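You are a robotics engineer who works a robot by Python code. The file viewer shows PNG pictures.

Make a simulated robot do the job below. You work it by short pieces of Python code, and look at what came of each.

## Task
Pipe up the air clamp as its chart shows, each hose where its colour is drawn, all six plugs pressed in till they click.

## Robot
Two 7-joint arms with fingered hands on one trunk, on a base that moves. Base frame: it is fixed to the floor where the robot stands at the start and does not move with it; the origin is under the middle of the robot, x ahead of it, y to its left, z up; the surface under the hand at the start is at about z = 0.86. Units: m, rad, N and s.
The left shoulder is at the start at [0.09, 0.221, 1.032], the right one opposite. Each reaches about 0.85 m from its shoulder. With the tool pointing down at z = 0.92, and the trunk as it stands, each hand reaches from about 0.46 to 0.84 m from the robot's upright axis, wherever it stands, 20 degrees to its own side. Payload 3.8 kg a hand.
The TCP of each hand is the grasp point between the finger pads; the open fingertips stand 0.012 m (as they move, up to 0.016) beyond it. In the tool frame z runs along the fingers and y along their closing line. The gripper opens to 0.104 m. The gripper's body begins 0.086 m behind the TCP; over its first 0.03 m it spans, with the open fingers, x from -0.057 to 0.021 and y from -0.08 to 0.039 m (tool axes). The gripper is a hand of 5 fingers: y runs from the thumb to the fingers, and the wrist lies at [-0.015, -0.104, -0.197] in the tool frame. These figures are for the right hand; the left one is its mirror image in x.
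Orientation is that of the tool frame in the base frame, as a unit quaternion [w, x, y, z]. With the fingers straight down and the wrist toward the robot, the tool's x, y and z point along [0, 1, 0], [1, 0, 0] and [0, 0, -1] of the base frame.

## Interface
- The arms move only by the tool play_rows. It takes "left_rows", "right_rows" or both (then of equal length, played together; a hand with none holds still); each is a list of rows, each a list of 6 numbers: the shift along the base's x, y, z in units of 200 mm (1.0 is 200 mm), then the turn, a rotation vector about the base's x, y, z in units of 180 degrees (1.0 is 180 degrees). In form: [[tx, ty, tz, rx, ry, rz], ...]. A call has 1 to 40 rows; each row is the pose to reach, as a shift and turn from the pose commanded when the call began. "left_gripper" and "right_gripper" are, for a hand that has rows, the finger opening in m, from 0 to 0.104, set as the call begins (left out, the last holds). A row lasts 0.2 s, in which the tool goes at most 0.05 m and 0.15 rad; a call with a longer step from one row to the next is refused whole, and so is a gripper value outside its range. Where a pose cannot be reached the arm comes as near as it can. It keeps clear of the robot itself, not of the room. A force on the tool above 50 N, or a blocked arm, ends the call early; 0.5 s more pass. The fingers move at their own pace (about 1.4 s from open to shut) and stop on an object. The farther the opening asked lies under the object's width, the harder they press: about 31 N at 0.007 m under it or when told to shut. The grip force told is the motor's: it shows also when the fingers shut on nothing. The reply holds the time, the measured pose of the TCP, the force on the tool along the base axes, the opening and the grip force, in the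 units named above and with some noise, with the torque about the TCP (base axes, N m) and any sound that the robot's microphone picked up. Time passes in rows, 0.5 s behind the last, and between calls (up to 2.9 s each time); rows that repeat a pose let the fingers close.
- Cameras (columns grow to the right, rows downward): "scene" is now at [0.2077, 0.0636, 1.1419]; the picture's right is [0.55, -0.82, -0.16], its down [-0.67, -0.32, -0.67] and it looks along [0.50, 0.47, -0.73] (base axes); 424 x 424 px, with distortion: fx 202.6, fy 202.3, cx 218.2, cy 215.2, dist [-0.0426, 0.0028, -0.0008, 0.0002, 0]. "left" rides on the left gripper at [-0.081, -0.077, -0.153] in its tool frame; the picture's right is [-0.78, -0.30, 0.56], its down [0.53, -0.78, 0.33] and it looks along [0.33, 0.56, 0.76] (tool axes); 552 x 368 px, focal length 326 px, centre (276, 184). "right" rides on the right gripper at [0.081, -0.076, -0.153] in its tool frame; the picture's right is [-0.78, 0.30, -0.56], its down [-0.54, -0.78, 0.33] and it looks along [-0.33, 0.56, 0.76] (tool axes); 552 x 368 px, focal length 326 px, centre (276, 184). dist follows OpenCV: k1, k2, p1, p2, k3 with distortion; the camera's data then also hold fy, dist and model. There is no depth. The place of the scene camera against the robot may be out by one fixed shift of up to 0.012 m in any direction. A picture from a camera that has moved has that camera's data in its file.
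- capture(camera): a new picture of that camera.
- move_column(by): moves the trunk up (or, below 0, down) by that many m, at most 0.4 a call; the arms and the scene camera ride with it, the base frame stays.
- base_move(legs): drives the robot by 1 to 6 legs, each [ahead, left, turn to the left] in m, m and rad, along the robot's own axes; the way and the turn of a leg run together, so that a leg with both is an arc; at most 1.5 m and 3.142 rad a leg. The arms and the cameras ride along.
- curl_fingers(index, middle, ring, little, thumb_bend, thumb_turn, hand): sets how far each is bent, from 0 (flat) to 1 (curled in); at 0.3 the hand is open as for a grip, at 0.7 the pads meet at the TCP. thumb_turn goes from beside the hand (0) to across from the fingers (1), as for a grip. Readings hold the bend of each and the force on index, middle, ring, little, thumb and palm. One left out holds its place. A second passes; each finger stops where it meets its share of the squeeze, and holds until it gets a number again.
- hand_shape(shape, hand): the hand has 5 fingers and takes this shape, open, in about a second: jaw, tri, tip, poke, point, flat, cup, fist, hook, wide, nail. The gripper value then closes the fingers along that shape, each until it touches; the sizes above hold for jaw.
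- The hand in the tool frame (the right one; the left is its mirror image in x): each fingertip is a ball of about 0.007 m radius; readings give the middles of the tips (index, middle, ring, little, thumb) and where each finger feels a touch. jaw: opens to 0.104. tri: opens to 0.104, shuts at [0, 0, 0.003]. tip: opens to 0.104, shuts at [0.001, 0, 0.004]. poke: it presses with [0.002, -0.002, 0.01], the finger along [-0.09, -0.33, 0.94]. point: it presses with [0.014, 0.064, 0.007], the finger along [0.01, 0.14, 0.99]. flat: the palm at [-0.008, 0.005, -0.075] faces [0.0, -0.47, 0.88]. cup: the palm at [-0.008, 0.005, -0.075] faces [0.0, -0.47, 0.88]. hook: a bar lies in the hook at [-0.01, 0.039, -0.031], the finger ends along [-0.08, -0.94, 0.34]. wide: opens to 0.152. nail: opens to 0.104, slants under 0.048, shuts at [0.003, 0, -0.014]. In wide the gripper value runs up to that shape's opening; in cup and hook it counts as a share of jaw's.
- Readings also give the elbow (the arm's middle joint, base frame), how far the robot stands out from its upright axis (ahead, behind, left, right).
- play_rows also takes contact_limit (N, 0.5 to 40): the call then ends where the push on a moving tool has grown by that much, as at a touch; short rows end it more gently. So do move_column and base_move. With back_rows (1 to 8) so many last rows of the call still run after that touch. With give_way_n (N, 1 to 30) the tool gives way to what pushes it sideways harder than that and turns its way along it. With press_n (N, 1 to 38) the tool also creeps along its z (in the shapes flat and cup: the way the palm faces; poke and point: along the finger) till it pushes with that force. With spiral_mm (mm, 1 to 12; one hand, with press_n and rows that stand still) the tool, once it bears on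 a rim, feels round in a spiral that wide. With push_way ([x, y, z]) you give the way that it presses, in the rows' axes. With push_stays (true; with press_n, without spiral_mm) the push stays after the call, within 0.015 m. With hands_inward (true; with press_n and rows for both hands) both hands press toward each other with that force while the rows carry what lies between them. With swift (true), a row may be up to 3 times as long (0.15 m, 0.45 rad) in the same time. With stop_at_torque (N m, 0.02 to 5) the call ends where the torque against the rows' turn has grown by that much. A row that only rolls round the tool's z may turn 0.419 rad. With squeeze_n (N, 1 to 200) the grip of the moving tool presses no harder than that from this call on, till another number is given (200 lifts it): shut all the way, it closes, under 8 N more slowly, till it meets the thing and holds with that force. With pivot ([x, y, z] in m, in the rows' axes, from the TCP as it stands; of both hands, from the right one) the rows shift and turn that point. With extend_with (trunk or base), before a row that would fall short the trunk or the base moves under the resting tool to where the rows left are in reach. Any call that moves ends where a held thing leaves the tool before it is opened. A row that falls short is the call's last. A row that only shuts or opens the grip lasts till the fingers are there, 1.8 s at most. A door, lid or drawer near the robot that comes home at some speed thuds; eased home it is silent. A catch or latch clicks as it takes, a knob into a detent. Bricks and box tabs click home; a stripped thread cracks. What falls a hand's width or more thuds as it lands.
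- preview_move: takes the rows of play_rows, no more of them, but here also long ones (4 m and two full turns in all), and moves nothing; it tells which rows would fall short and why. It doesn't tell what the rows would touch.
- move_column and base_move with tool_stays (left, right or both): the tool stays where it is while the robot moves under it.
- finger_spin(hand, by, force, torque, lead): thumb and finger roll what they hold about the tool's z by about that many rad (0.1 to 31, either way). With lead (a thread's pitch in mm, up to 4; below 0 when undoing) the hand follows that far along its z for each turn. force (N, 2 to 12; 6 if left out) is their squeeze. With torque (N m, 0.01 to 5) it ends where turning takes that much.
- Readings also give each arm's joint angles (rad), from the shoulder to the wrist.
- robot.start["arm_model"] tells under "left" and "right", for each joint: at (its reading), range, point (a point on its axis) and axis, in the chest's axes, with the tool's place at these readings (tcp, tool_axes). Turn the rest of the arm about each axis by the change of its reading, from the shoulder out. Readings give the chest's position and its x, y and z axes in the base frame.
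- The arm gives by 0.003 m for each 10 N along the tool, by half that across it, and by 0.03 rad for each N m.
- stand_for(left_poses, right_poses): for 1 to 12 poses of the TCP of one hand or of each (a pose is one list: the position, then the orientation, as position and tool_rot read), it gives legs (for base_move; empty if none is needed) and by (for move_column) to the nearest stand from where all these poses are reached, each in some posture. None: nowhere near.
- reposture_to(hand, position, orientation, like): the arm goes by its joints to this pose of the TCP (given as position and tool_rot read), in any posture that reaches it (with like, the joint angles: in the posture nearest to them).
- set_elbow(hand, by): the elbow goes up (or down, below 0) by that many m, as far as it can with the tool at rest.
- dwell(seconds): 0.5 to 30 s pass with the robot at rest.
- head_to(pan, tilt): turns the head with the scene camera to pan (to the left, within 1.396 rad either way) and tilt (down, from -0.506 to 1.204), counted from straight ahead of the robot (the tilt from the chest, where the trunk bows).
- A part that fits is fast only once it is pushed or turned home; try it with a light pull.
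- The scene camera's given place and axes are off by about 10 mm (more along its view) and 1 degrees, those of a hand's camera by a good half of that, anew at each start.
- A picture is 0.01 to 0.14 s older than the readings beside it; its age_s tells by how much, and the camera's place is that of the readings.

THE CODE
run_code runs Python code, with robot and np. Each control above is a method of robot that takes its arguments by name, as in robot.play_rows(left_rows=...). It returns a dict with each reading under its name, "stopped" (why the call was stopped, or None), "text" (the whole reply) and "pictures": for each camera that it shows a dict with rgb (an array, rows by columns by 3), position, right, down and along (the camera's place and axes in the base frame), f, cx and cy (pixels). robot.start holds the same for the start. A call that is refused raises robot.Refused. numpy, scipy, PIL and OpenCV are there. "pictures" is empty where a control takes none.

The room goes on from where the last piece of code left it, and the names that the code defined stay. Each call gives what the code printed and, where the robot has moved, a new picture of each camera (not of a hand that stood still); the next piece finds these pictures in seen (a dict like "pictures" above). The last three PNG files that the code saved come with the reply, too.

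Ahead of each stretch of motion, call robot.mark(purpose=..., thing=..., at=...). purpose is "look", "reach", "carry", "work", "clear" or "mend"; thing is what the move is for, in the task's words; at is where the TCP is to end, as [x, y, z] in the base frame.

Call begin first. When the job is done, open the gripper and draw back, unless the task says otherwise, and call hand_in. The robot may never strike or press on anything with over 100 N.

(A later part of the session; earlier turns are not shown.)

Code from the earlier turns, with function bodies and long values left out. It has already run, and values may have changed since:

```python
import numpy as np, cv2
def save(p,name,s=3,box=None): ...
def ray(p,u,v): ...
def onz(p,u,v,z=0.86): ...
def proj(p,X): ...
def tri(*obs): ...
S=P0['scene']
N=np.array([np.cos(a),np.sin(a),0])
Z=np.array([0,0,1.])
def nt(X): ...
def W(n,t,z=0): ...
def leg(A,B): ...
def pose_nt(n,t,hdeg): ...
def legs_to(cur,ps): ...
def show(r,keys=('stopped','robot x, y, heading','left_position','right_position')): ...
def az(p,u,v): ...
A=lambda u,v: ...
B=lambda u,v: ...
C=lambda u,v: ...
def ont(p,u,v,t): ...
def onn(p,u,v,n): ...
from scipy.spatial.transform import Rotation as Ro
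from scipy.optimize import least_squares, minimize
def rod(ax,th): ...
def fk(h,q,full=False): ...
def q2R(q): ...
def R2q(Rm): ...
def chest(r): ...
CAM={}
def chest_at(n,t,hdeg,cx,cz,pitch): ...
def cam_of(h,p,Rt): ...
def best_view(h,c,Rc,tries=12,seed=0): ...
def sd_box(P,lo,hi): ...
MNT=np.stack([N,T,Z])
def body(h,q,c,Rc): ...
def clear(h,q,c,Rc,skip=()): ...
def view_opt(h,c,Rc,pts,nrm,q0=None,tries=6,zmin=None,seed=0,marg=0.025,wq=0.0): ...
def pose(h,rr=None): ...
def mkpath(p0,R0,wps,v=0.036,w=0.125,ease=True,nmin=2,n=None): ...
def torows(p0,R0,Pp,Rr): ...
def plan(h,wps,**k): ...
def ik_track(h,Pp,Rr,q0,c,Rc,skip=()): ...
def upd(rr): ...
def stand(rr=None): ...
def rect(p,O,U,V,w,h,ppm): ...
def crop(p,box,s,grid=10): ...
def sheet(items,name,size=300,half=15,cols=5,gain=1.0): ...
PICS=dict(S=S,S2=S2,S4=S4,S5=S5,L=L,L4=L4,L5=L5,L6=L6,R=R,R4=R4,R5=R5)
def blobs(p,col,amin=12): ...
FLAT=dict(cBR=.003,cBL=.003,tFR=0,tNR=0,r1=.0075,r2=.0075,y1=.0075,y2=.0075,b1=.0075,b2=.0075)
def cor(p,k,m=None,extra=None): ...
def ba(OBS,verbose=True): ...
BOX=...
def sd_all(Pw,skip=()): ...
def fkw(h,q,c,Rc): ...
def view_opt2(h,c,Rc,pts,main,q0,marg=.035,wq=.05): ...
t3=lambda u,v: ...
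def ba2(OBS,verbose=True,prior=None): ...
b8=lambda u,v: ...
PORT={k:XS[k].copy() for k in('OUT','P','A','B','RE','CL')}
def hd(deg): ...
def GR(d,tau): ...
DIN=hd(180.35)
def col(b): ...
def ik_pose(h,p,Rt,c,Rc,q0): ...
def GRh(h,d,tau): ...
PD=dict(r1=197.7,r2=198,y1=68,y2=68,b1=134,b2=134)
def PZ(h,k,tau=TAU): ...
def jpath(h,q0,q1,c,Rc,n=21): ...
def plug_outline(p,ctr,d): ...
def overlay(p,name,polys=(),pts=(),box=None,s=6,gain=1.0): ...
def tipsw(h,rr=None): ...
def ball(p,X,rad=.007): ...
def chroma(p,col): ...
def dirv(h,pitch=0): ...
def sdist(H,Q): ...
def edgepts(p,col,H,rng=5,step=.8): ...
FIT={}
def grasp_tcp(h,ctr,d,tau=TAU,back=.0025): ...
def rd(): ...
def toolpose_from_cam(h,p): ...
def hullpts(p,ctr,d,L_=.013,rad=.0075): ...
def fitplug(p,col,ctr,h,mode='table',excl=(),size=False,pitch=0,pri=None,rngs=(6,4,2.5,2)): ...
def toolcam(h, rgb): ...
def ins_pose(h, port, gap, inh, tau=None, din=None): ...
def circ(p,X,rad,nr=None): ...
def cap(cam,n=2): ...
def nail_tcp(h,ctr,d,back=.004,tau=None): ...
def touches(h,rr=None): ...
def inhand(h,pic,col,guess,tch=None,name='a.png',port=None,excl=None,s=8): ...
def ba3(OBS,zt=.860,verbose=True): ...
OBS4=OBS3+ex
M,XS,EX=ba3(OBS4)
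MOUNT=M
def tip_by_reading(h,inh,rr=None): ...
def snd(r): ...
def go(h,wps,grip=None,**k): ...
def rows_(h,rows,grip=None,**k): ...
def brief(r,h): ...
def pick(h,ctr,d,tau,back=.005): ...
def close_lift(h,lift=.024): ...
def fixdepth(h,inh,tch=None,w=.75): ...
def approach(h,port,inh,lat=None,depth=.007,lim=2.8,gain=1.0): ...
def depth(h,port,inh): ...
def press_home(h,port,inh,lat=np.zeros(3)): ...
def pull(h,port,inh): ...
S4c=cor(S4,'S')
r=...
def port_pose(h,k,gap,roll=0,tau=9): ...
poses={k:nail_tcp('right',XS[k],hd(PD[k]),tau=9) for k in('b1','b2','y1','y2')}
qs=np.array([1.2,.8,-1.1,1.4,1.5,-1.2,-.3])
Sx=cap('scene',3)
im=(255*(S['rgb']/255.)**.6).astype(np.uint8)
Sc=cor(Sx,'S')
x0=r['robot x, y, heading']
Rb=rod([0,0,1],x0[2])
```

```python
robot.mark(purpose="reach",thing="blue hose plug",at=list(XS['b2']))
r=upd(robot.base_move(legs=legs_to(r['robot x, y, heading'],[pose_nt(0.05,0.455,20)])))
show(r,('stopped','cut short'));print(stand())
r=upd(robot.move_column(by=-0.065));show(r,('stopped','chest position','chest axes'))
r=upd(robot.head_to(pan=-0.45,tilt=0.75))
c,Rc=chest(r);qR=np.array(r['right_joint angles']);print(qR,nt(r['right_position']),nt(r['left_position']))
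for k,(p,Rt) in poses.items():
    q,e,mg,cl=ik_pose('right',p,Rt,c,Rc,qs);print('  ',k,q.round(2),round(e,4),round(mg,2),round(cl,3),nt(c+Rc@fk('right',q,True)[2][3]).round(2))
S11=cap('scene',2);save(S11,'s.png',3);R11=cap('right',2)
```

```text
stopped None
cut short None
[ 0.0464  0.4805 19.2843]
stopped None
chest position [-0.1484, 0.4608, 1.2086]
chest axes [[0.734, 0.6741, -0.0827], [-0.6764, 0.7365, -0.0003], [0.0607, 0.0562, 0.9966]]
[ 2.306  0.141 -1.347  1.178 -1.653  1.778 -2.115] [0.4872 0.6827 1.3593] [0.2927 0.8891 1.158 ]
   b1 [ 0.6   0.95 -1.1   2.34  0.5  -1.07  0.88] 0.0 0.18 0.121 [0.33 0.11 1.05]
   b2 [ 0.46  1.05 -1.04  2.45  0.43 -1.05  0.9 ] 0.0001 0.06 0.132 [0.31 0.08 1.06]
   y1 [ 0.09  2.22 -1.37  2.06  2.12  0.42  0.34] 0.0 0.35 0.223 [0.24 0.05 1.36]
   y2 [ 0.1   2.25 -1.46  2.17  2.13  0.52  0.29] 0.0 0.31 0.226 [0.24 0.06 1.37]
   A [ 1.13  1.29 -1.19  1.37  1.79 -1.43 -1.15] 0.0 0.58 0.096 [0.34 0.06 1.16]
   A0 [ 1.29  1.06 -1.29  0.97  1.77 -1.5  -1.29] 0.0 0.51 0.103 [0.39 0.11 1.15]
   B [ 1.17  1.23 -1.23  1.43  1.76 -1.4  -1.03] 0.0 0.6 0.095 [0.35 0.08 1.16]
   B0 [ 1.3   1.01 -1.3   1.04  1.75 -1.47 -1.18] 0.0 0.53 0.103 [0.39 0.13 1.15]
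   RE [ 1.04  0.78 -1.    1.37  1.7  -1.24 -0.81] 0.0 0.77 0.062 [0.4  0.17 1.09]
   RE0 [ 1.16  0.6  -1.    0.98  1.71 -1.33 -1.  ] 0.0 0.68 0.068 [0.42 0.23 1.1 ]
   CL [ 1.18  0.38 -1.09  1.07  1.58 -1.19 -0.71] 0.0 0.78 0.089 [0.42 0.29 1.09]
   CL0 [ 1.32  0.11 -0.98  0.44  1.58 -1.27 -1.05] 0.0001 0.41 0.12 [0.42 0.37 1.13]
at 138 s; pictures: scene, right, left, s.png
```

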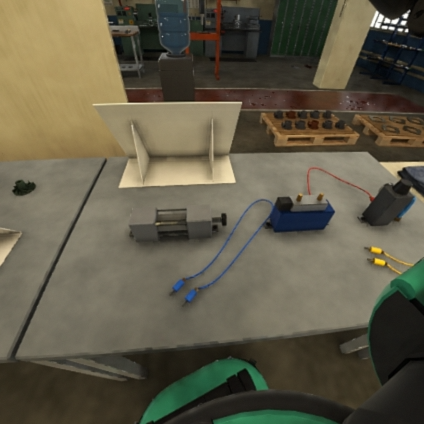

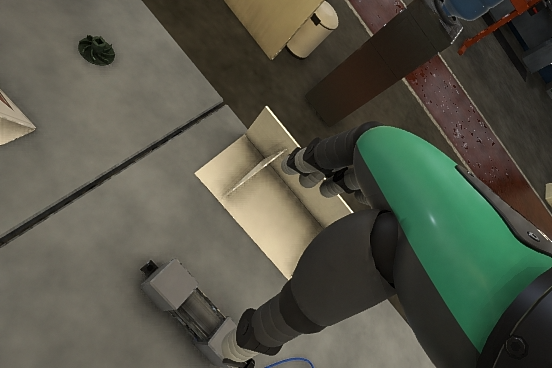

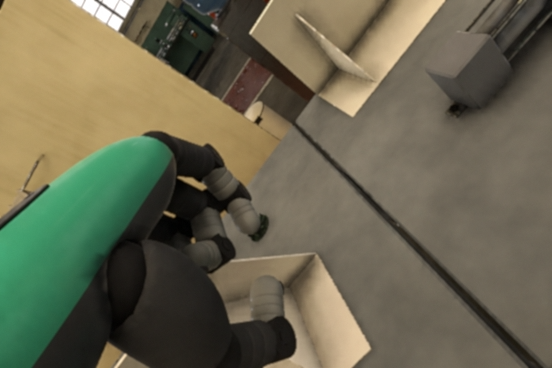

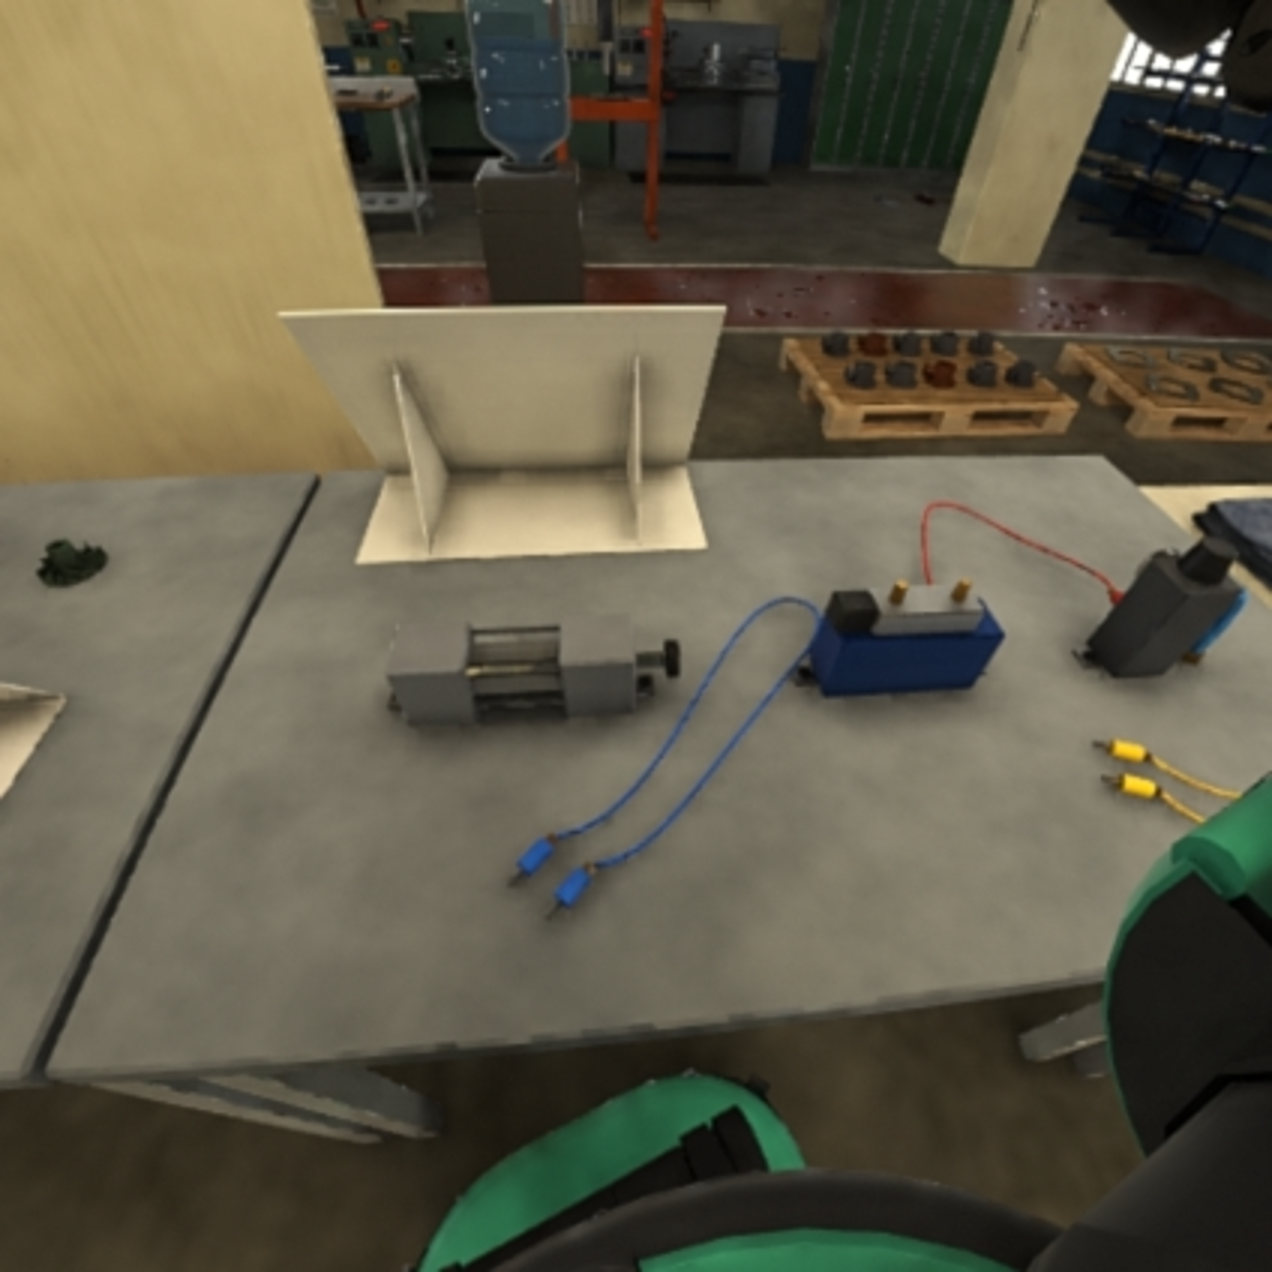

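```python
res=[]
for pt in [W(.47,.55,1.10),W(.47,.55,1.2),W(.45,.45,1.15),W(.5,.62,1.2),W(.44,.58,1.02)]:
    for dg,ti in [(137,9),(110,9)]:
        Rt_=GRh('right',hd(dg),ti)
        qt,e,mg,cl=ik_pose('right',pt,Rt_,c,Rc,np.array([1.,.9,-1.1,2.,.6,-1.1,.9]));print(nt(pt),dg,qt.round(2),round(e,4),{k:float(v) for k,v in jpath('right',qR,qt,c,Rc).items()})
```

```text
[0.47 0.55 1.1 ] 137 [ 1.67  1.03 -1.3   2.22  1.41 -1.22  0.81] 0.0 {'dev': 0.187, 'sink': 0.0, 'cl': 0.153, 'tmax': 0.779}
[0.47 0.55 1.1 ] 110 [ 1.89  0.94 -1.51  2.3   1.24 -1.4   1.45] 0.0 {'dev': 0.198, 'sink': 0.0, 'cl': 0.153, 'tmax': 0.797}
[0.47 0.55 1.2 ] 137 [ 1.93  0.95 -1.29  2.07  1.65 -1.35  0.77] 0.0 {'dev': 0.244, 'sink': 0.0, 'cl': 0.248, 'tmax': 0.78}
[0.47 0.55 1.2 ] 110 [ 1.96  0.86 -1.27  2.14  1.44 -1.59  1.33] 0.0001 {'dev': 0.255, 'sink': 0.0, 'cl': 0.253, 'tmax': 0.795}
[0.45 0.45 1.15] 137 [ 1.63  1.37 -1.04  2.35  1.71 -1.3   0.6 ] 0.0001 {'dev': 0.218, 'sink': 0.0, 'cl': 0.205, 'tmax': 0.749}
[0.45 0.45 1.15] 110 [ 1.9   1.31 -1.27  2.45  1.49 -1.47  1.21] 0.0001 {'dev': 0.218, 'sink': 0.0, 'cl': 0.203, 'tmax': 0.76}
[0.5  0.62 1.2 ] 137 [ 1.93  0.71 -1.34  1.84  1.57 -1.32  0.77] 0.0 {'dev': 0.246, 'sink': 0.0, 'cl': 0.247, 'tmax': 0.802}
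[0.5  0.62 1.2 ] 110 [ 1.95  0.62 -1.33  1.9   1.35 -1.56  1.32] 0.0001 {'dev': 0.258, 'sink': 0.0, 'cl': 0.243, 'tmax': 0.818}
[0.44 0.58 1.02] 137 [ 1.45  0.94 -1.34  2.3   1.1  -1.18  0.98] 0.0 {'dev': 0.172, 'sink': 0.0, 'cl': 0.082, 'tmax': 0.794}
[0.44 0.58 1.02] 110 [ 1.64  0.82 -1.53  2.35  0.94 -1.44  1.62] 0.0001 {'dev': 0.193, 'sink': 0.0, 'cl': 0.077, 'tmax': 0.818}
at 138 s; pictures: none, as the robot has not moved
```

```python
pt=W(.43,.565,1.02);Rt_=GRh('right',hd(137),9)
qt,e,mg,cl=ik_pose('right',pt,Rt_,c,Rc,np.array([1.,.9,-1.1,2.,.6,-1.1,.9]));jp=jpath('right',qR,qt,c,Rc);print(qt,jp)
robot.mark(purpose="reach",thing="blue hose plug",at=list(poses['b2'][0]))
r=upd(robot.hand_shape(shape='nail',hand='right'))
r=upd(robot.reposture_to(hand='right',position=list(pt),orientation=R2q(Rt_),like=list(qt)));brief(r,'right');print(r['right_joint angles'],r['right_fingertips'])
R12=cap('right',2);Rc_=cor(R12,'R')
pT,RT=pose('right');print('cam off',RT.T@(R12['position']-pT))
for n in('b1','b2'):
    f=fitplug(Rc_,'b',XS[n],137);print(n,nt(f['ctr']),f['h'],f['rms'],proj(Rc_,f['ctr']))
pg,Rg=poses['b2']
for hv in (.03,.02):
    rows,Pp,Rr=plan('right',[(pg+hv*Z,Rg)]);print(robot.preview_move(right_rows=rows)['text'][:300])
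rows,Pp,Rr=plan('right',[(pg+.025*Z,Rg),(pg,Rg)]);print(robot.preview_move(right_rows=rows)['text'][:300])
```

```text
[ 1.4346  0.9966 -1.3281  2.361   1.1065 -1.1787  0.9801] {'dev': np.float64(0.168), 'sink': np.float64(0.0), 'cl': np.float64(0.087), 'tmax': np.float64(0.789)}
None | t 143.4 | pos [0.4308 0.5648 1.0192] | F [ 0.1  0.3 -0.4] | open 0.1039 grip 0.0 [0.0, 0.0, 0.1, 0.1, 0.1, 0.0]
[1.37, 0.984, -1.272, 2.356, 1.087, -1.203, 0.96] [[-0.0006, 0.0583, 0.0016], [-0.0085, -0.0028, -0.0469], [-0.0253, -0.0076, -0.056], [-0.0363, -0.0077, -0.0612], [-0.0004, -0.0597, 0.0015]]
cam off [ 0.0829 -0.077  -0.1522]
b1 [0.3857 0.5534 0.8675] 137.24475065388816 0.18302629040083657 [[168.1957 314.0876]]
b2 [0.3593 0.5247 0.8676] 137.11377617562684 0.146418037416277 [[145.55   361.6657]]
every row is in reach
right fingertips at the last pose, as now bent (base frame): [[0.152, 0.677, 0.882], [0.146, 0.614, 0.929], [0.161, 0.604, 0.934], [0.171, 0.599, 0.938], [0.111, 0.566, 0.882]]
every row is in reach
right fingertips at the last pose, as now bent (base frame): [[0.152, 0.677, 0.872], [0.146, 0.614, 0.919], [0.161, 0.604, 0.924], [0.171, 0.599, 0.928], [0.111, 0.566, 0.872]]
right hand would fall short: row 3, 4, 5 (row 3: joint 4 at its end (1 is at the shoulder); short by 0.007 m and 0.0 rad; another posture of the arm reaches the last pose; with extend_with the robot looks for a place from which the rows are in reach)
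right fingertips at the last pose, as now bent (b
at 143 s; pictures: scene, right
```

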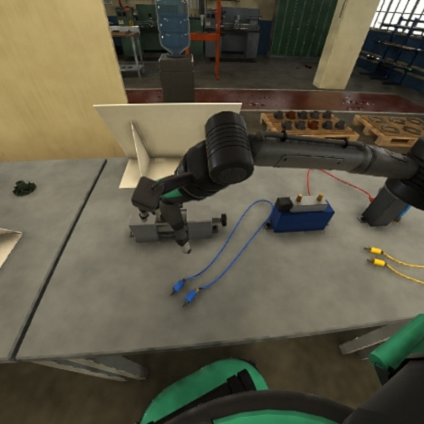

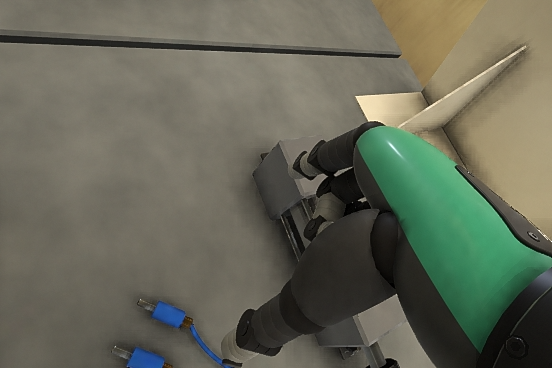

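```python
ph=pg+.022*Z
wps=[(W(.415,.555,.935),Rg),(W(.385,.535,.893),Rg),(ph,Rg)]
rows,Pp,Rr=plan('right',wps,v=.02);pv=robot.preview_move(right_rows=rows);print(len(rows),pv['text'][:300])
tr=ik_track('right',Pp,Rr,r['right_joint angles'],c,Rc,skip=('table',));print(np.array([o[2] for o in tr]),np.array([o[0][3] for o in tr]))
if 'every row' in pv['text']:
    r=upd(robot.play_rows(right_rows=rows,right_gripper=.022));brief(r,'right');print(r['right_joint angles'],r['right_fingertips'],nt(ph))
    R13=cap('right',2);Rc_=cor(R13,'R');pT,RT=pose('right');print('cam off',RT.T@(R13['position']-pT))
    overlay(Rc_,'a.png',[hullpts(Rc_,XS[n],hd(137)) for n in('b1','b2')]+[ball(Rc_,x) for x in tipsw('right')[[0,4]]],box=(170,150,380,350),s=6,gain=1.3)
```

```text
11 every row is in reach
right fingertips at the last pose, as now bent (base frame): [[0.152, 0.677, 0.874], [0.146, 0.614, 0.921], [0.161, 0.604, 0.926], [0.171, 0.599, 0.93], [0.111, 0.566, 0.874]]
[0.0779 0.0644 0.0559 0.0531 0.056  0.0558 0.0621 0.0654 0.0721 0.0788
 0.0805] [2.3595 2.364  2.3708 2.3784 2.3857 2.3966 2.4196 2.4459 2.4703 2.489
 2.4933]
None | t 146.0 | pos [0.3672 0.5203 0.8754] | F [ 0.6 -0.2  0.3] | open 0.0219 grip 0.1 [0.1, 0.0, 0.1, 0.0, 0.0, 0.0]
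[1.009, 1.129, -1.518, 2.484, 0.489, -0.993, 1.133] [[0.0012, 0.0182, -0.0137], [-0.0093, -0.0034, -0.0464], [-0.0253, -0.0076, -0.056], [-0.0353, -0.0081, -0.0618], [0.0028, -0.0189, -0.0145]] [0.3652 0.5208 0.875 ]
cam off [ 0.0818 -0.0766 -0.152 ]
at 146 s; pictures: scene, right, a.png
```

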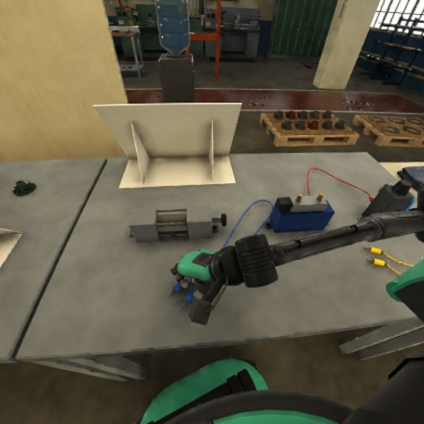

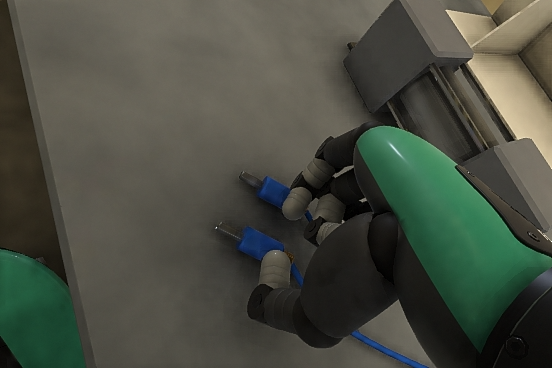

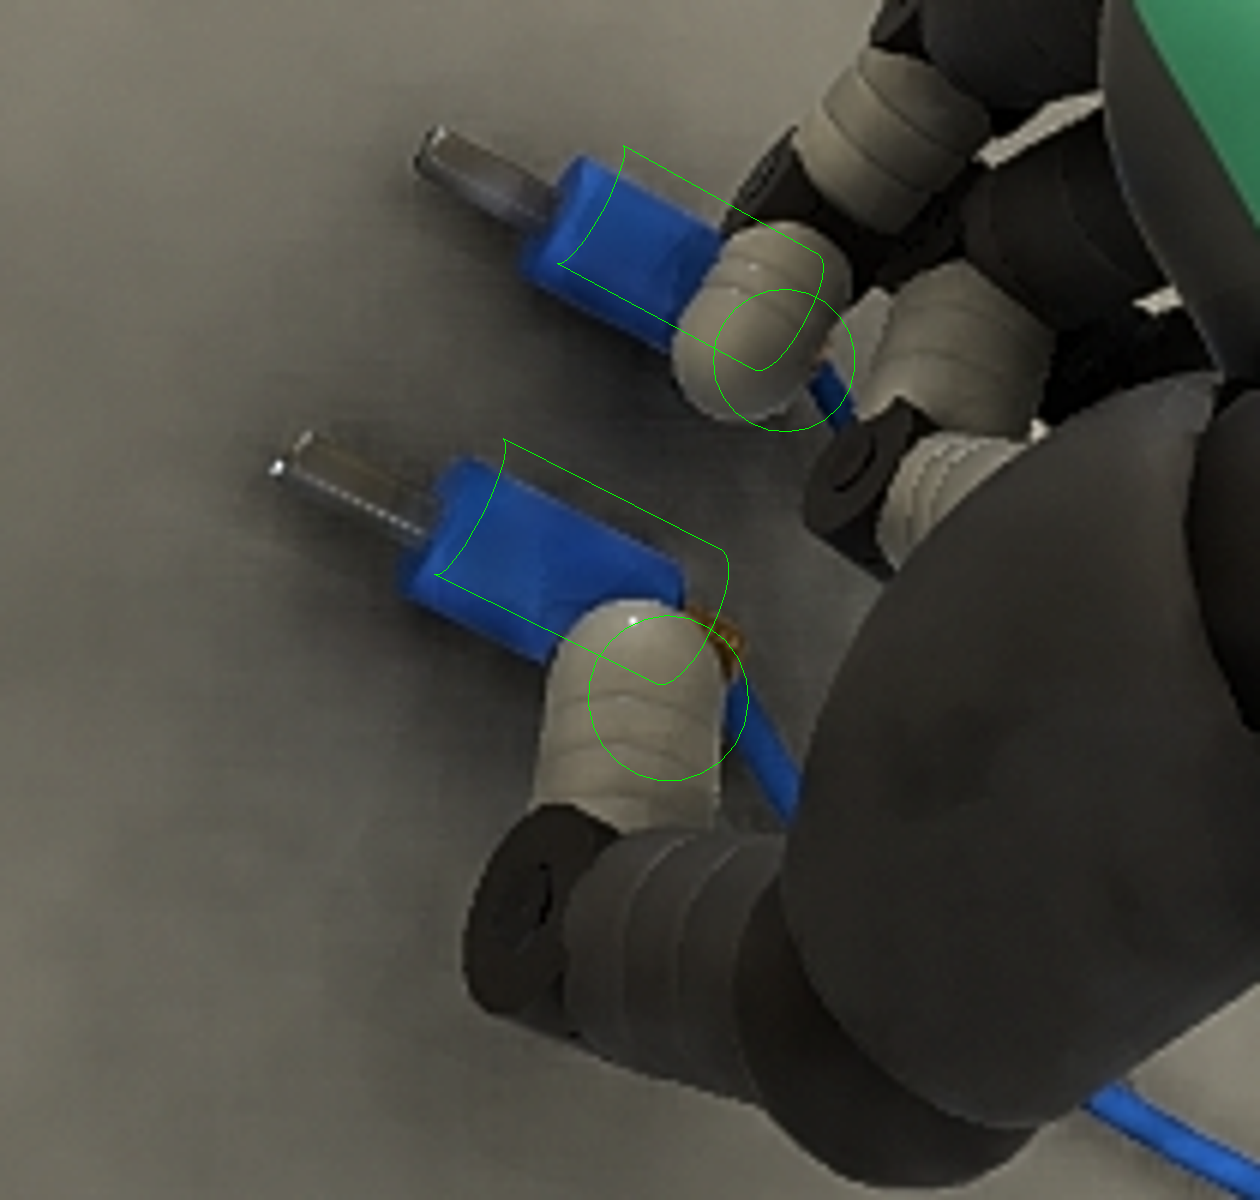

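```python
CAM['right']=(np.array([.0815,-.077,-.1522]),CAM['right'][1])
PICS.update(R11=R11,R12=R12,R13=R13,S11=S11)
def nomcam(h): o,Rk=CAM[h];return dict(position=o,right=Rk[:,0],down=Rk[:,1],along=Rk[:,2],f=325.8,cx=276.,cy=184.)
l6=lambda u,v:(190+(u+.5)/6-.5,170+(v+.5)/6-.5);r6=lambda u,v:(170+(u+.5)/6-.5,150+(v+.5)/6-.5)
HF=[(l6(452,705),r6(637,686),np.array([-.0022,-.0175,-.0143]),.002),(l6(350,320),r6(745,348),np.array([-.002,.017,-.013]),.002),(l6(555,970),r6(527,908),np.array([-.011,-.04,-.025]),.008),(l6(222,468),r6(850,478),np.array([.002,.015,-.04]),.008)]
ex2=[]
for k,guess in (('R12',None),('R13',dict(b1=(277,196),b2=(260,246)))):
    pc=cor(PICS[k],'R')
    for n in('b1','b2'):
        if k=='R12' and n=='b2':continue
        e=[] if k=='R12' else [np.array([295,205,16]),np.array([298,195,12]),np.array([276,264,17])]
        f=fitplug(pc,'b',XS[n] if guess is None else onz(pc,*guess[n],.8675),137,excl=e);print(k,n,nt(f['ctr']),f['h'],f['rms']);ex2.append((n,k,*(proj(pc,f['ctr'])[0]-.25)))
        if k=='R13':FIT[k,n]=f
chk=[('cBL','R11',194.3,173.3),('cBL','R12',355.5,95.8),('cTL','R11',266,105),('cBL','S11',119,187),('cBR','S11',235.3,182.3),('cTL','S11',92.6,104),('cTR','S11',241.5,102),('tFR','S11',367,151.5)]
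sheet([(n+' '+k,PICS[k],u,v) for n,k,u,v in chk],'b.png',size=200,half=10,cols=4)
overlay(cor(R13,'R'),'a.png',[hullpts(cor(R13,'R'),FIT['R13',n]['ctr'],FIT['R13',n]['d']) for n in('b1','b2')],box=(200,160,330,280),s=8,gain=1.5)
```

```text
R12 b1 [0.3857 0.5534 0.8675] 137.24475065388816 0.18302629040083657
R13 b1 [0.3839 0.5517 0.8675] 137.68132902358184 0.16853296514822283
R13 b2 [0.3575 0.5234 0.8675] 137.02569923790455 0.13691226380503768
at 146 s; pictures: b.png, a.png
```

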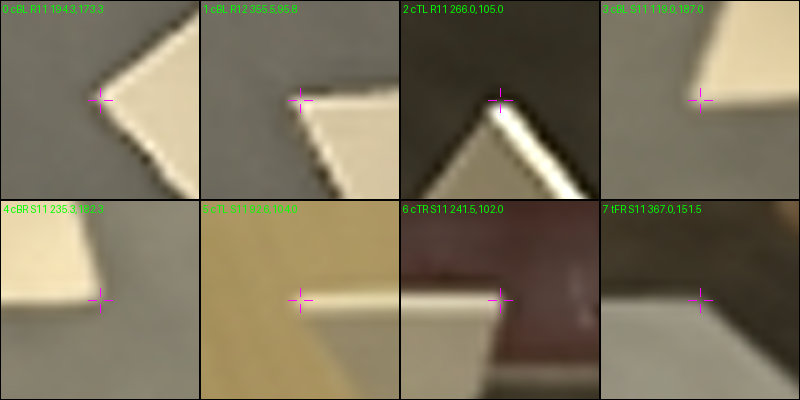

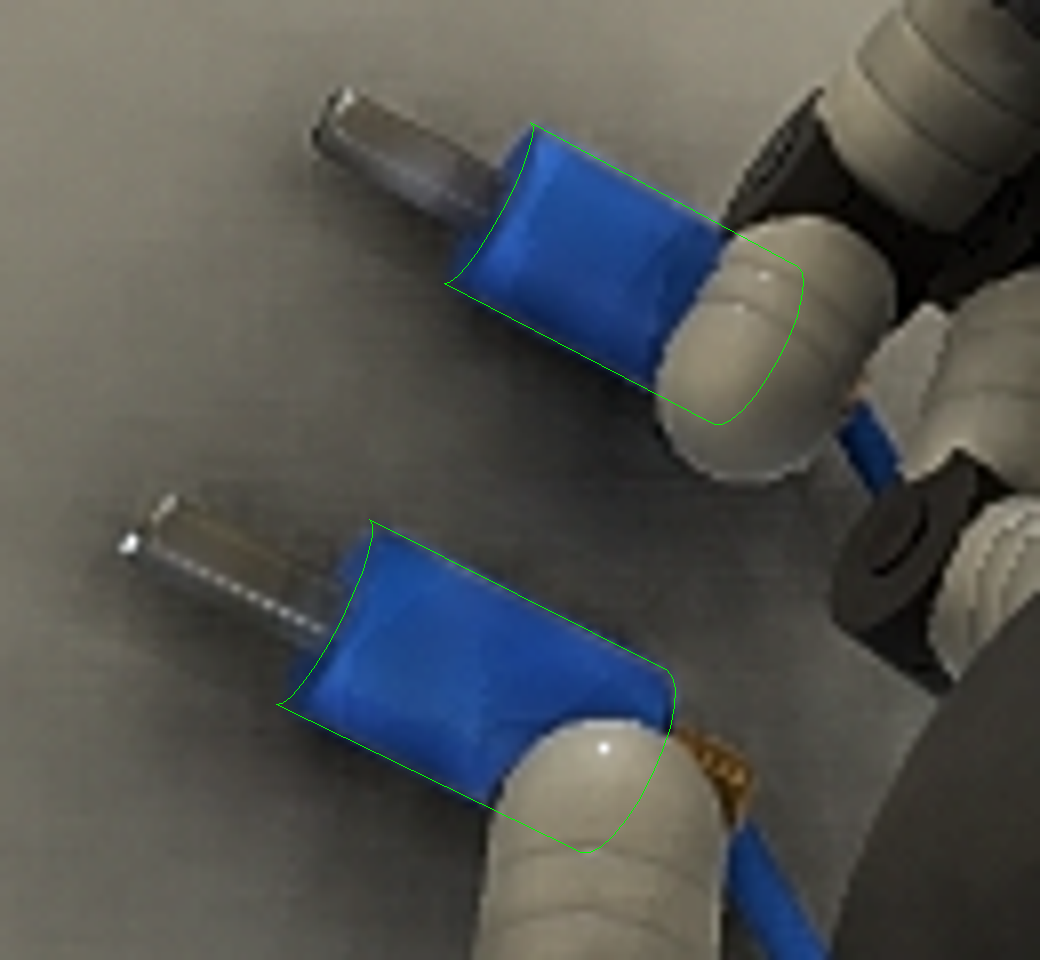

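```python
chk=[('cBL','R11',193.2,173.0),('cBL','R12',354.6,95.6),('cTL','R11',265.6,105.0),('cBL','S11',117.8,187.3),('cBR','S11',235.5,182.4),('cTL','S11',91.6,104),('cTR','S11',241.8,102),('tFR','S11',367.4,151.3)]
def ba4(OBS,zt=.860,verbose=True,loose=None):
    names=sorted({o[0] for o in OBS});pk=sorted({o[1] for o in OBS});ix={n:i for i,n in enumerate(names)}
    X0=[]
    for n in names:
        ob=[(cor(PICS[k],k[0]),u,v) for m,k,u,v in OBS if m==n]
        X0.append(XS[n] if n in XS else (onz(*ob[0],zt+FLAT[n]) if n in FLAT else tri(*ob)[0]))
    nh=3*len(HF)
    x0=np.r_[MOUNT['S'],MOUNT['L'],MOUNT['R'],zt,-.25,-.25,np.zeros(6*len(pk)),np.ravel(X0),np.ravel([h[2] for h in HF])]
    sg=np.array([.005]*3+[.008]*3);grp={k:[j for j,o in enumerate(OBS) if o[1]==k] for k in pk};UV=np.array([o[2:] for o in OBS])
    cache={}
    def res(x,parts=False):
        M={k:x[6*i:6*i+6] for i,k in enumerate('SLR')};E=x[21:21+6*len(pk)].reshape(-1,6);X=x[21+6*len(pk):-nh].reshape(-1,3);Hh=x[-nh:].reshape(-1,3)
        e=np.zeros((len(OBS),2))
        for i,k in enumerate(pk):
            Xk=X[[ix[OBS[j][0]] for j in grp[k]]];key=(k,M[k[0]].tobytes(),E[i].tobytes(),Xk.tobytes())
            if key not in cache: cache[key]=proj(cor(PICS[k],k[0],M[k[0]],E[i]),Xk)
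            e[grp[k]]=cache[key]+x[19:21]-UV[grp[k]]
        eh=np.hstack([proj(cor(nomcam('left'),'L',M['L']),Hh)+x[19:21]-[h[0] for h in HF],proj(cor(nomcam('right'),'R',M['R']),Hh*[-1,1,1])+x[19:21]-[h[1] for h in HF]])
        if parts:return M,E,X,e,eh,Hh
        g=lambda n:X[ix[n]]
        con=[(g(n)[2]-g('A')[2])/.0005 for n in('P','B','CL','RE','OUT')]+[(g(n)-g('A'))@N/.0005 for n in 'PB']+[(g('CL')-g('RE'))@N/.0007,(x[18]-zt)/.0003]
        return np.r_[e.ravel()/.5,M['S']/sg/1.5,M['L']/sg,M['R']/sg,(x[19:21]+.25)/.25,(E/([.0008]*3+[.002]*3)).ravel(),[(X[i,2]-x[18]-FLAT[n])/.0005 for i,n in enumerate(names) if n in FLAT],con,eh.ravel()/1.2,np.ravel([(Hh[i]-h[2])/h[3] for i,h in enumerate(HF)])]
    s=least_squares(res,x0,loss='soft_l1',x_scale='jac',max_nfev=20)
    M,E,X,e,eh,Hh=res(s.x,True);cov=np.linalg.pinv(s.jac.T@s.jac);sd=np.sqrt(np.diag(cov))
    if verbose:
        print('rms',np.sqrt((e**2).mean()),eh.round(1),Hh)
        for i,k in enumerate('SLR'):print(k,M[k],sd[6*i:6*i+6])
        for i,(n,x) in enumerate(zip(names,X)):
            if n in PORT or n[0] in 'yb':print(n,nt(x),sd[21+6*len(pk)+3*i:][:3])
        for o,ee in zip(OBS,e):
            if np.abs(ee).max()>1.0:print(o,ee)
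    return M,dict(zip(names,X)),dict(zip(pk,E))
OBS5=OBS4+ex2+chk
M,XS,EX=ba4(OBS5);MOUNT=M
print({k:(EX[k]*1000).round(1) for k in('L7','L8','L9','R11','R12','R13','S11')})
pc=cor(R13,'R');f=fitplug(pc,'b',onz(pc,260,246,.8675),137,excl=[np.array([276,264,17])]);print(nt(f['ctr']),f['h'],nt(toolpose_from_cam('right',R13)[0]),nt(r['right_position']))
```

```text
rms 0.2282913968959442 [[ 0.2 -0.5  0.1  0.4]
 [-0.  -0.5 -0.3  0.9]
 [ 0.5  0.3  0.6 -0.4]
 [-0.3 -0.2 -0.3  0.1]] [[-0.0015 -0.0181 -0.0147]
 [-0.0016  0.0181 -0.0141]
 [-0.0095 -0.0417 -0.024 ]
 [ 0.002   0.0007 -0.0327]]
S [-0.0084 -0.0028 -0.0033  0.0048 -0.0113 -0.0074] [0.0013 0.0015 0.0012 0.0023 0.0019 0.0017]
L [ 0.0039 -0.0056  0.0082  0.0047 -0.0055 -0.0076] [0.0007 0.0007 0.0007 0.0018 0.0019 0.0016]
R [ 0.0036  0.0011 -0.0077  0.003  -0.0044 -0.0018] [0.0008 0.0009 0.0012 0.0022 0.002  0.0021]
A [0.587  0.1983 0.9042] [0.0008 0.0006 0.0012]
B [0.5869 0.2479 0.9042] [0.0009 0.0007 0.0012]
CL [0.5838 0.6407 0.9043] [0.0011 0.0007 0.0012]
OUT [ 0.5889 -0.0717  0.9042] [0.0006 0.0012 0.0012]
P [0.5873 0.1481 0.9041] [0.0007 0.0006 0.0012]
RE [0.5845 0.4961 0.904 ] [0.0008 0.0009 0.0012]
b1 [0.3884 0.5511 0.8672] [0.0007 0.0007 0.0005]
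b2 [0.3617 0.5225 0.8674] [0.0007 0.0007 0.0005]
y1 [0.4447 0.0088 0.8673] [0.0008 0.0008 0.0006]
y2 [0.4086 0.023  0.8672] [0.0008 0.0008 0.0006]
('cBR', 'S2', 350.6, 234.8) [-1.0751 -0.3747]
('r1', 'S', 276.4, 152.5) [0.6114 1.2526]
{'L7': array([-0.3,  0.2,  0.6, -0.5,  0.9,  0.2]), 'L8': array([ 0.2, -0.6, -0.1, -0.6, -0.4,  0.3]), 'L9': array([ 0.2, -0.6, -0.3, -0.2, -0.1,  0.9]), 'R11': array([ 0. , -0.1, -0.2, -0.4, -0.2, -0.2]), 'R12': array([ 0.1, -0.1,  0. , -0.2, -0.3,  0.7]), 'R13': array([ 0.1,  1. ,  0.3,  0.9, -0.3,  0.2]), 'S11': array([ 0.1, -0. , -0. ,  0. ,  0.1, -0.2])}
[0.3609 0.5212 0.8675] 137.19346323291938 [0.3669 0.5199 0.8749] [0.3672 0.5203 0.8754]
at 146 s; pictures: none, as the robot has not moved
```

```python
for k in PORT: PORT[k]=XS[k].copy();PORT[k][2]=.9043
d=hd(137.1);yv=GRh('right',d,9)[:,1]
r=pick('right',W(.3613,.5218,.8675)-.002*yv,d,9)
ff=r['right_finger forces'];tch=r.get('right_touch');print(tipsw('right')[[0,4]]@MNT.T)
if ff[0]+ff[4]>1.2 and r['right_position'][2]<.8545:
    r=close_lift('right',lift=.024)
    R14=cap('right',2);pT,RT=toolpose_from_cam('right',R14)
    INH,cw,dw=inhand('right',R14,'b',(np.array([.006,0,-.0135]),RT.T@d))
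```

```text
None | t 147.3 | pos [0.3612 0.518  0.8602] | F [-2.1 -3.4 11.3] | open 0.0219 grip 0.0 [11.7, 0.0, 0.1, 0.0, 0.0, 0.1]
    right_touch [[0.0003, 0.0371, -0.0129], None, None, None, None]
None | t 148.4 | pos [0.3609 0.519  0.8622] | F [-1.2 -0.7  3.8] | open 0.022 grip 0.1 [4.7, 0.0, 0.0, 0.0, 0.0, 0.0]
    right_mean force [-1.65, -2.32, 7.0]
    right_touch [[-0.0001, 0.0394, -0.0116], None, None, None, None]
[[0.3743 0.5345 0.8745]
 [0.3476 0.5054 0.8768]]
at 148 s; pictures: scene, right
```

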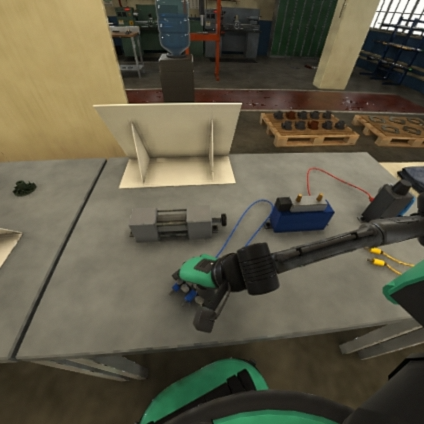

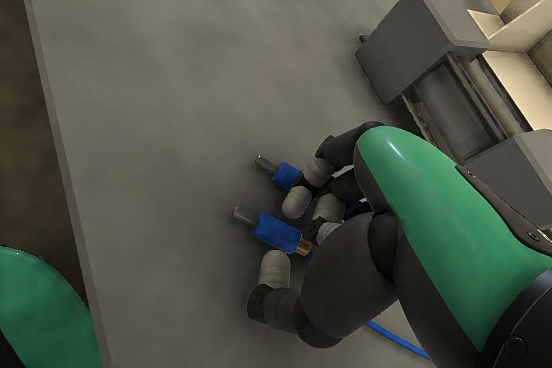

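```python
print(r['right_joint angles'])
for dy in (.02,.026):
    rows=[[*((Z*.002-yv*s)/.2),0,0,0] for s in np.linspace(0,dy,5)]
    print(robot.preview_move(right_rows=rows)['text'][:260])
R14=cap('right',2);pc=cor(R14,'R');f=fitplug(pc,'b',W(.3613,.5218,.8675),137);print(nt(f['ctr']),f['h'],f['rms'])
save(R14,'a.png',7,box=(200,120,380,300))
```

```text
[0.965, 1.136, -1.536, 2.477, 0.422, -0.96, 1.138]
right hand would fall short: row 4, 5 (row 4: joint 4 at its end (1 is at the shoulder); short by 0.003 m and 0.0 rad; the last pose is in reach with the trunk moved by 0.05 m; with extend_with the robot looks for a place from which the rows are in reach)
righ
right hand would fall short: row 4, 5 (row 4: joint 4 at its end (1 is at the shoulder); short by 0.008 m and 0.0 rad; the last pose is in reach with the trunk moved by 0.05 m; with extend_with the robot looks for a place from which the rows are in reach)
righ
[0.3621 0.5208 0.8675] 136.97173946590985 0.13769392630759358
at 149 s; pictures: scene, a.png
```

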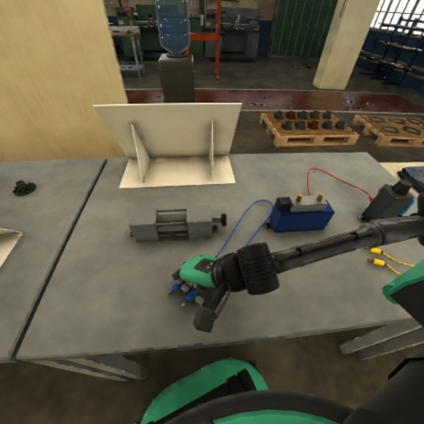

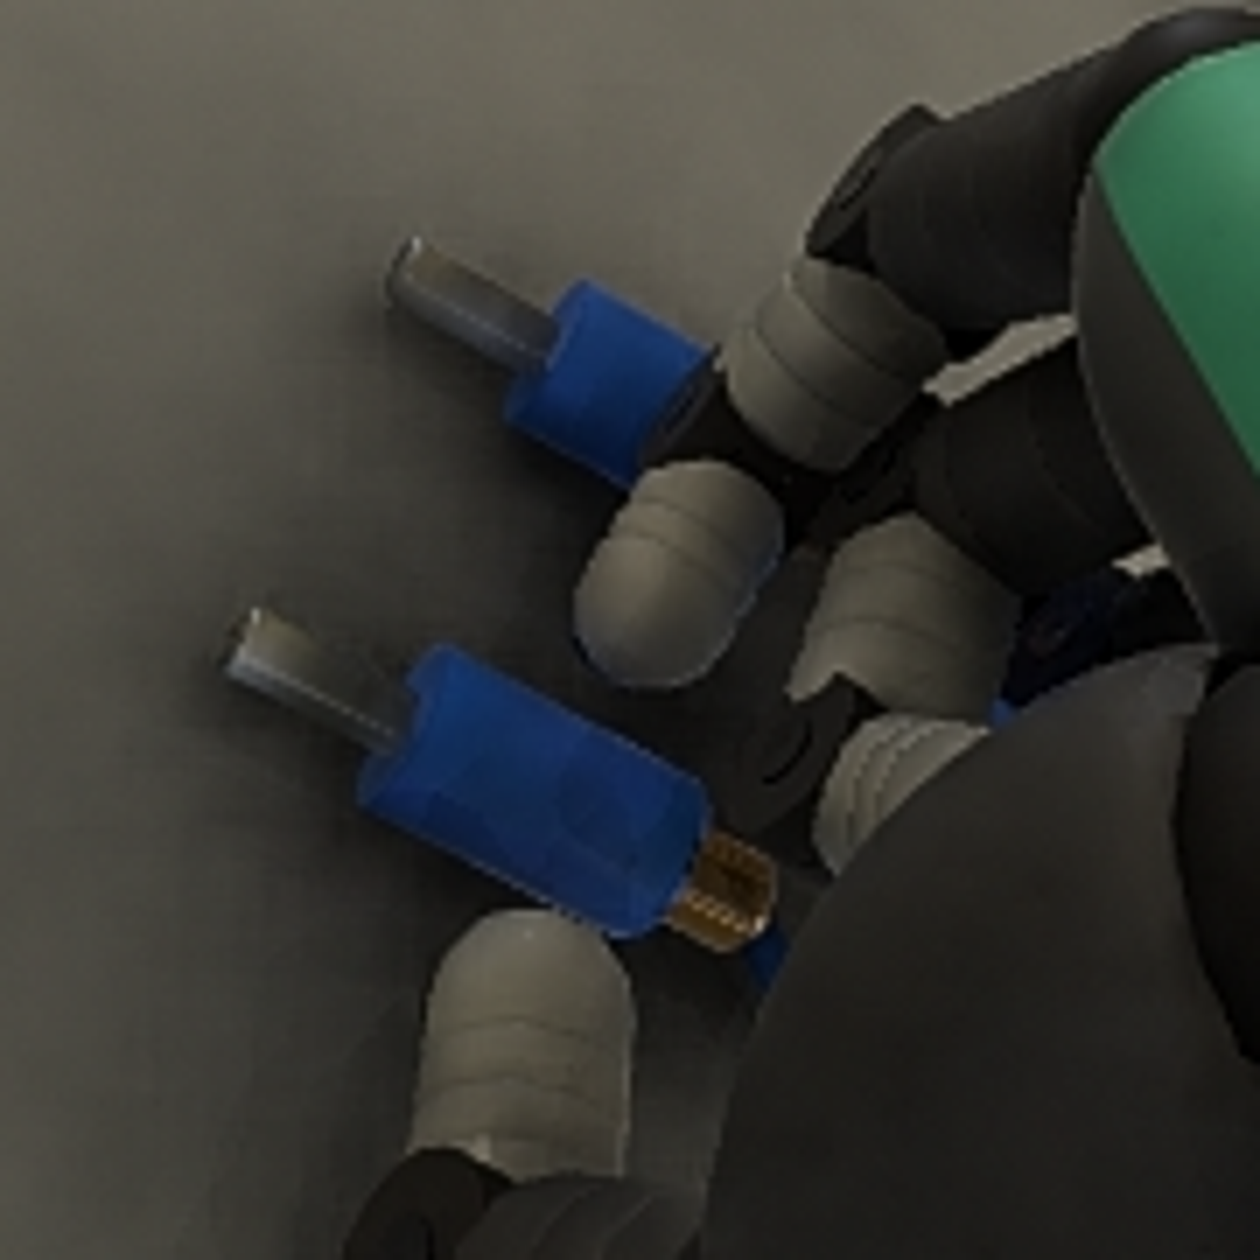

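```python
way=[(0,.002,0),(.004,.002,1),(.009,.002,2),(.013,.001,3),(.016,-.002,3),(.018,-.005,3),(.018,-.007,3)]
rows=[[*((Z*z-yv*s)/.2),0,0,yw/180] for s,z,yw in way]
pv=robot.preview_move(right_rows=rows);print(pv['text'][:260])
if 'every row' in pv['text']:
    robot.mark(purpose="mend",thing="blue hose plug, drawn clear of its neighbour",at=list(pose('right')[0]-yv*.018-Z*.009))
    r=upd(robot.play_rows(right_rows=rows,contact_limit=5));brief(r,'right')
    R14=cap('right',2);pc=cor(R14,'R');pT,RT=pose('right');f=fitplug(pc,'b',onz(pc,276,232,.8675),137);print(nt(f['ctr']),f['h'],f['rms'],RT.T@(f['ctr']-pT),RT.T@f['d'])
    save(R14,'a.png',7,box=(200,120,380,300))
```

```text
every row is in reach
right fingertips at the last pose, as now bent (base frame): [[0.131, 0.621, 0.866], [0.139, 0.593, 0.899], [0.155, 0.585, 0.904], [0.166, 0.581, 0.909], [0.119, 0.583, 0.869]]
None | t 150.3 | pos [0.3491 0.5029 0.8525] | F [-0.3  0.2  0.2] | open 0.0229 grip 0.0 [0.7, 0.1, 0.0, 0.1, 0.6, 0.1]
    right_touch [[0.0009, 0.017, -0.0077], None, None, None, [-0.0016, -0.0212, -0.0069]]
[0.3471 0.5102 0.8675] 141.62530544246212 0.18579660500719195 [ 0.0085  0.0043 -0.0138] [ 0.9872 -0.0277  0.1573]
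at 150 s; pictures: scene, right, a.png
```

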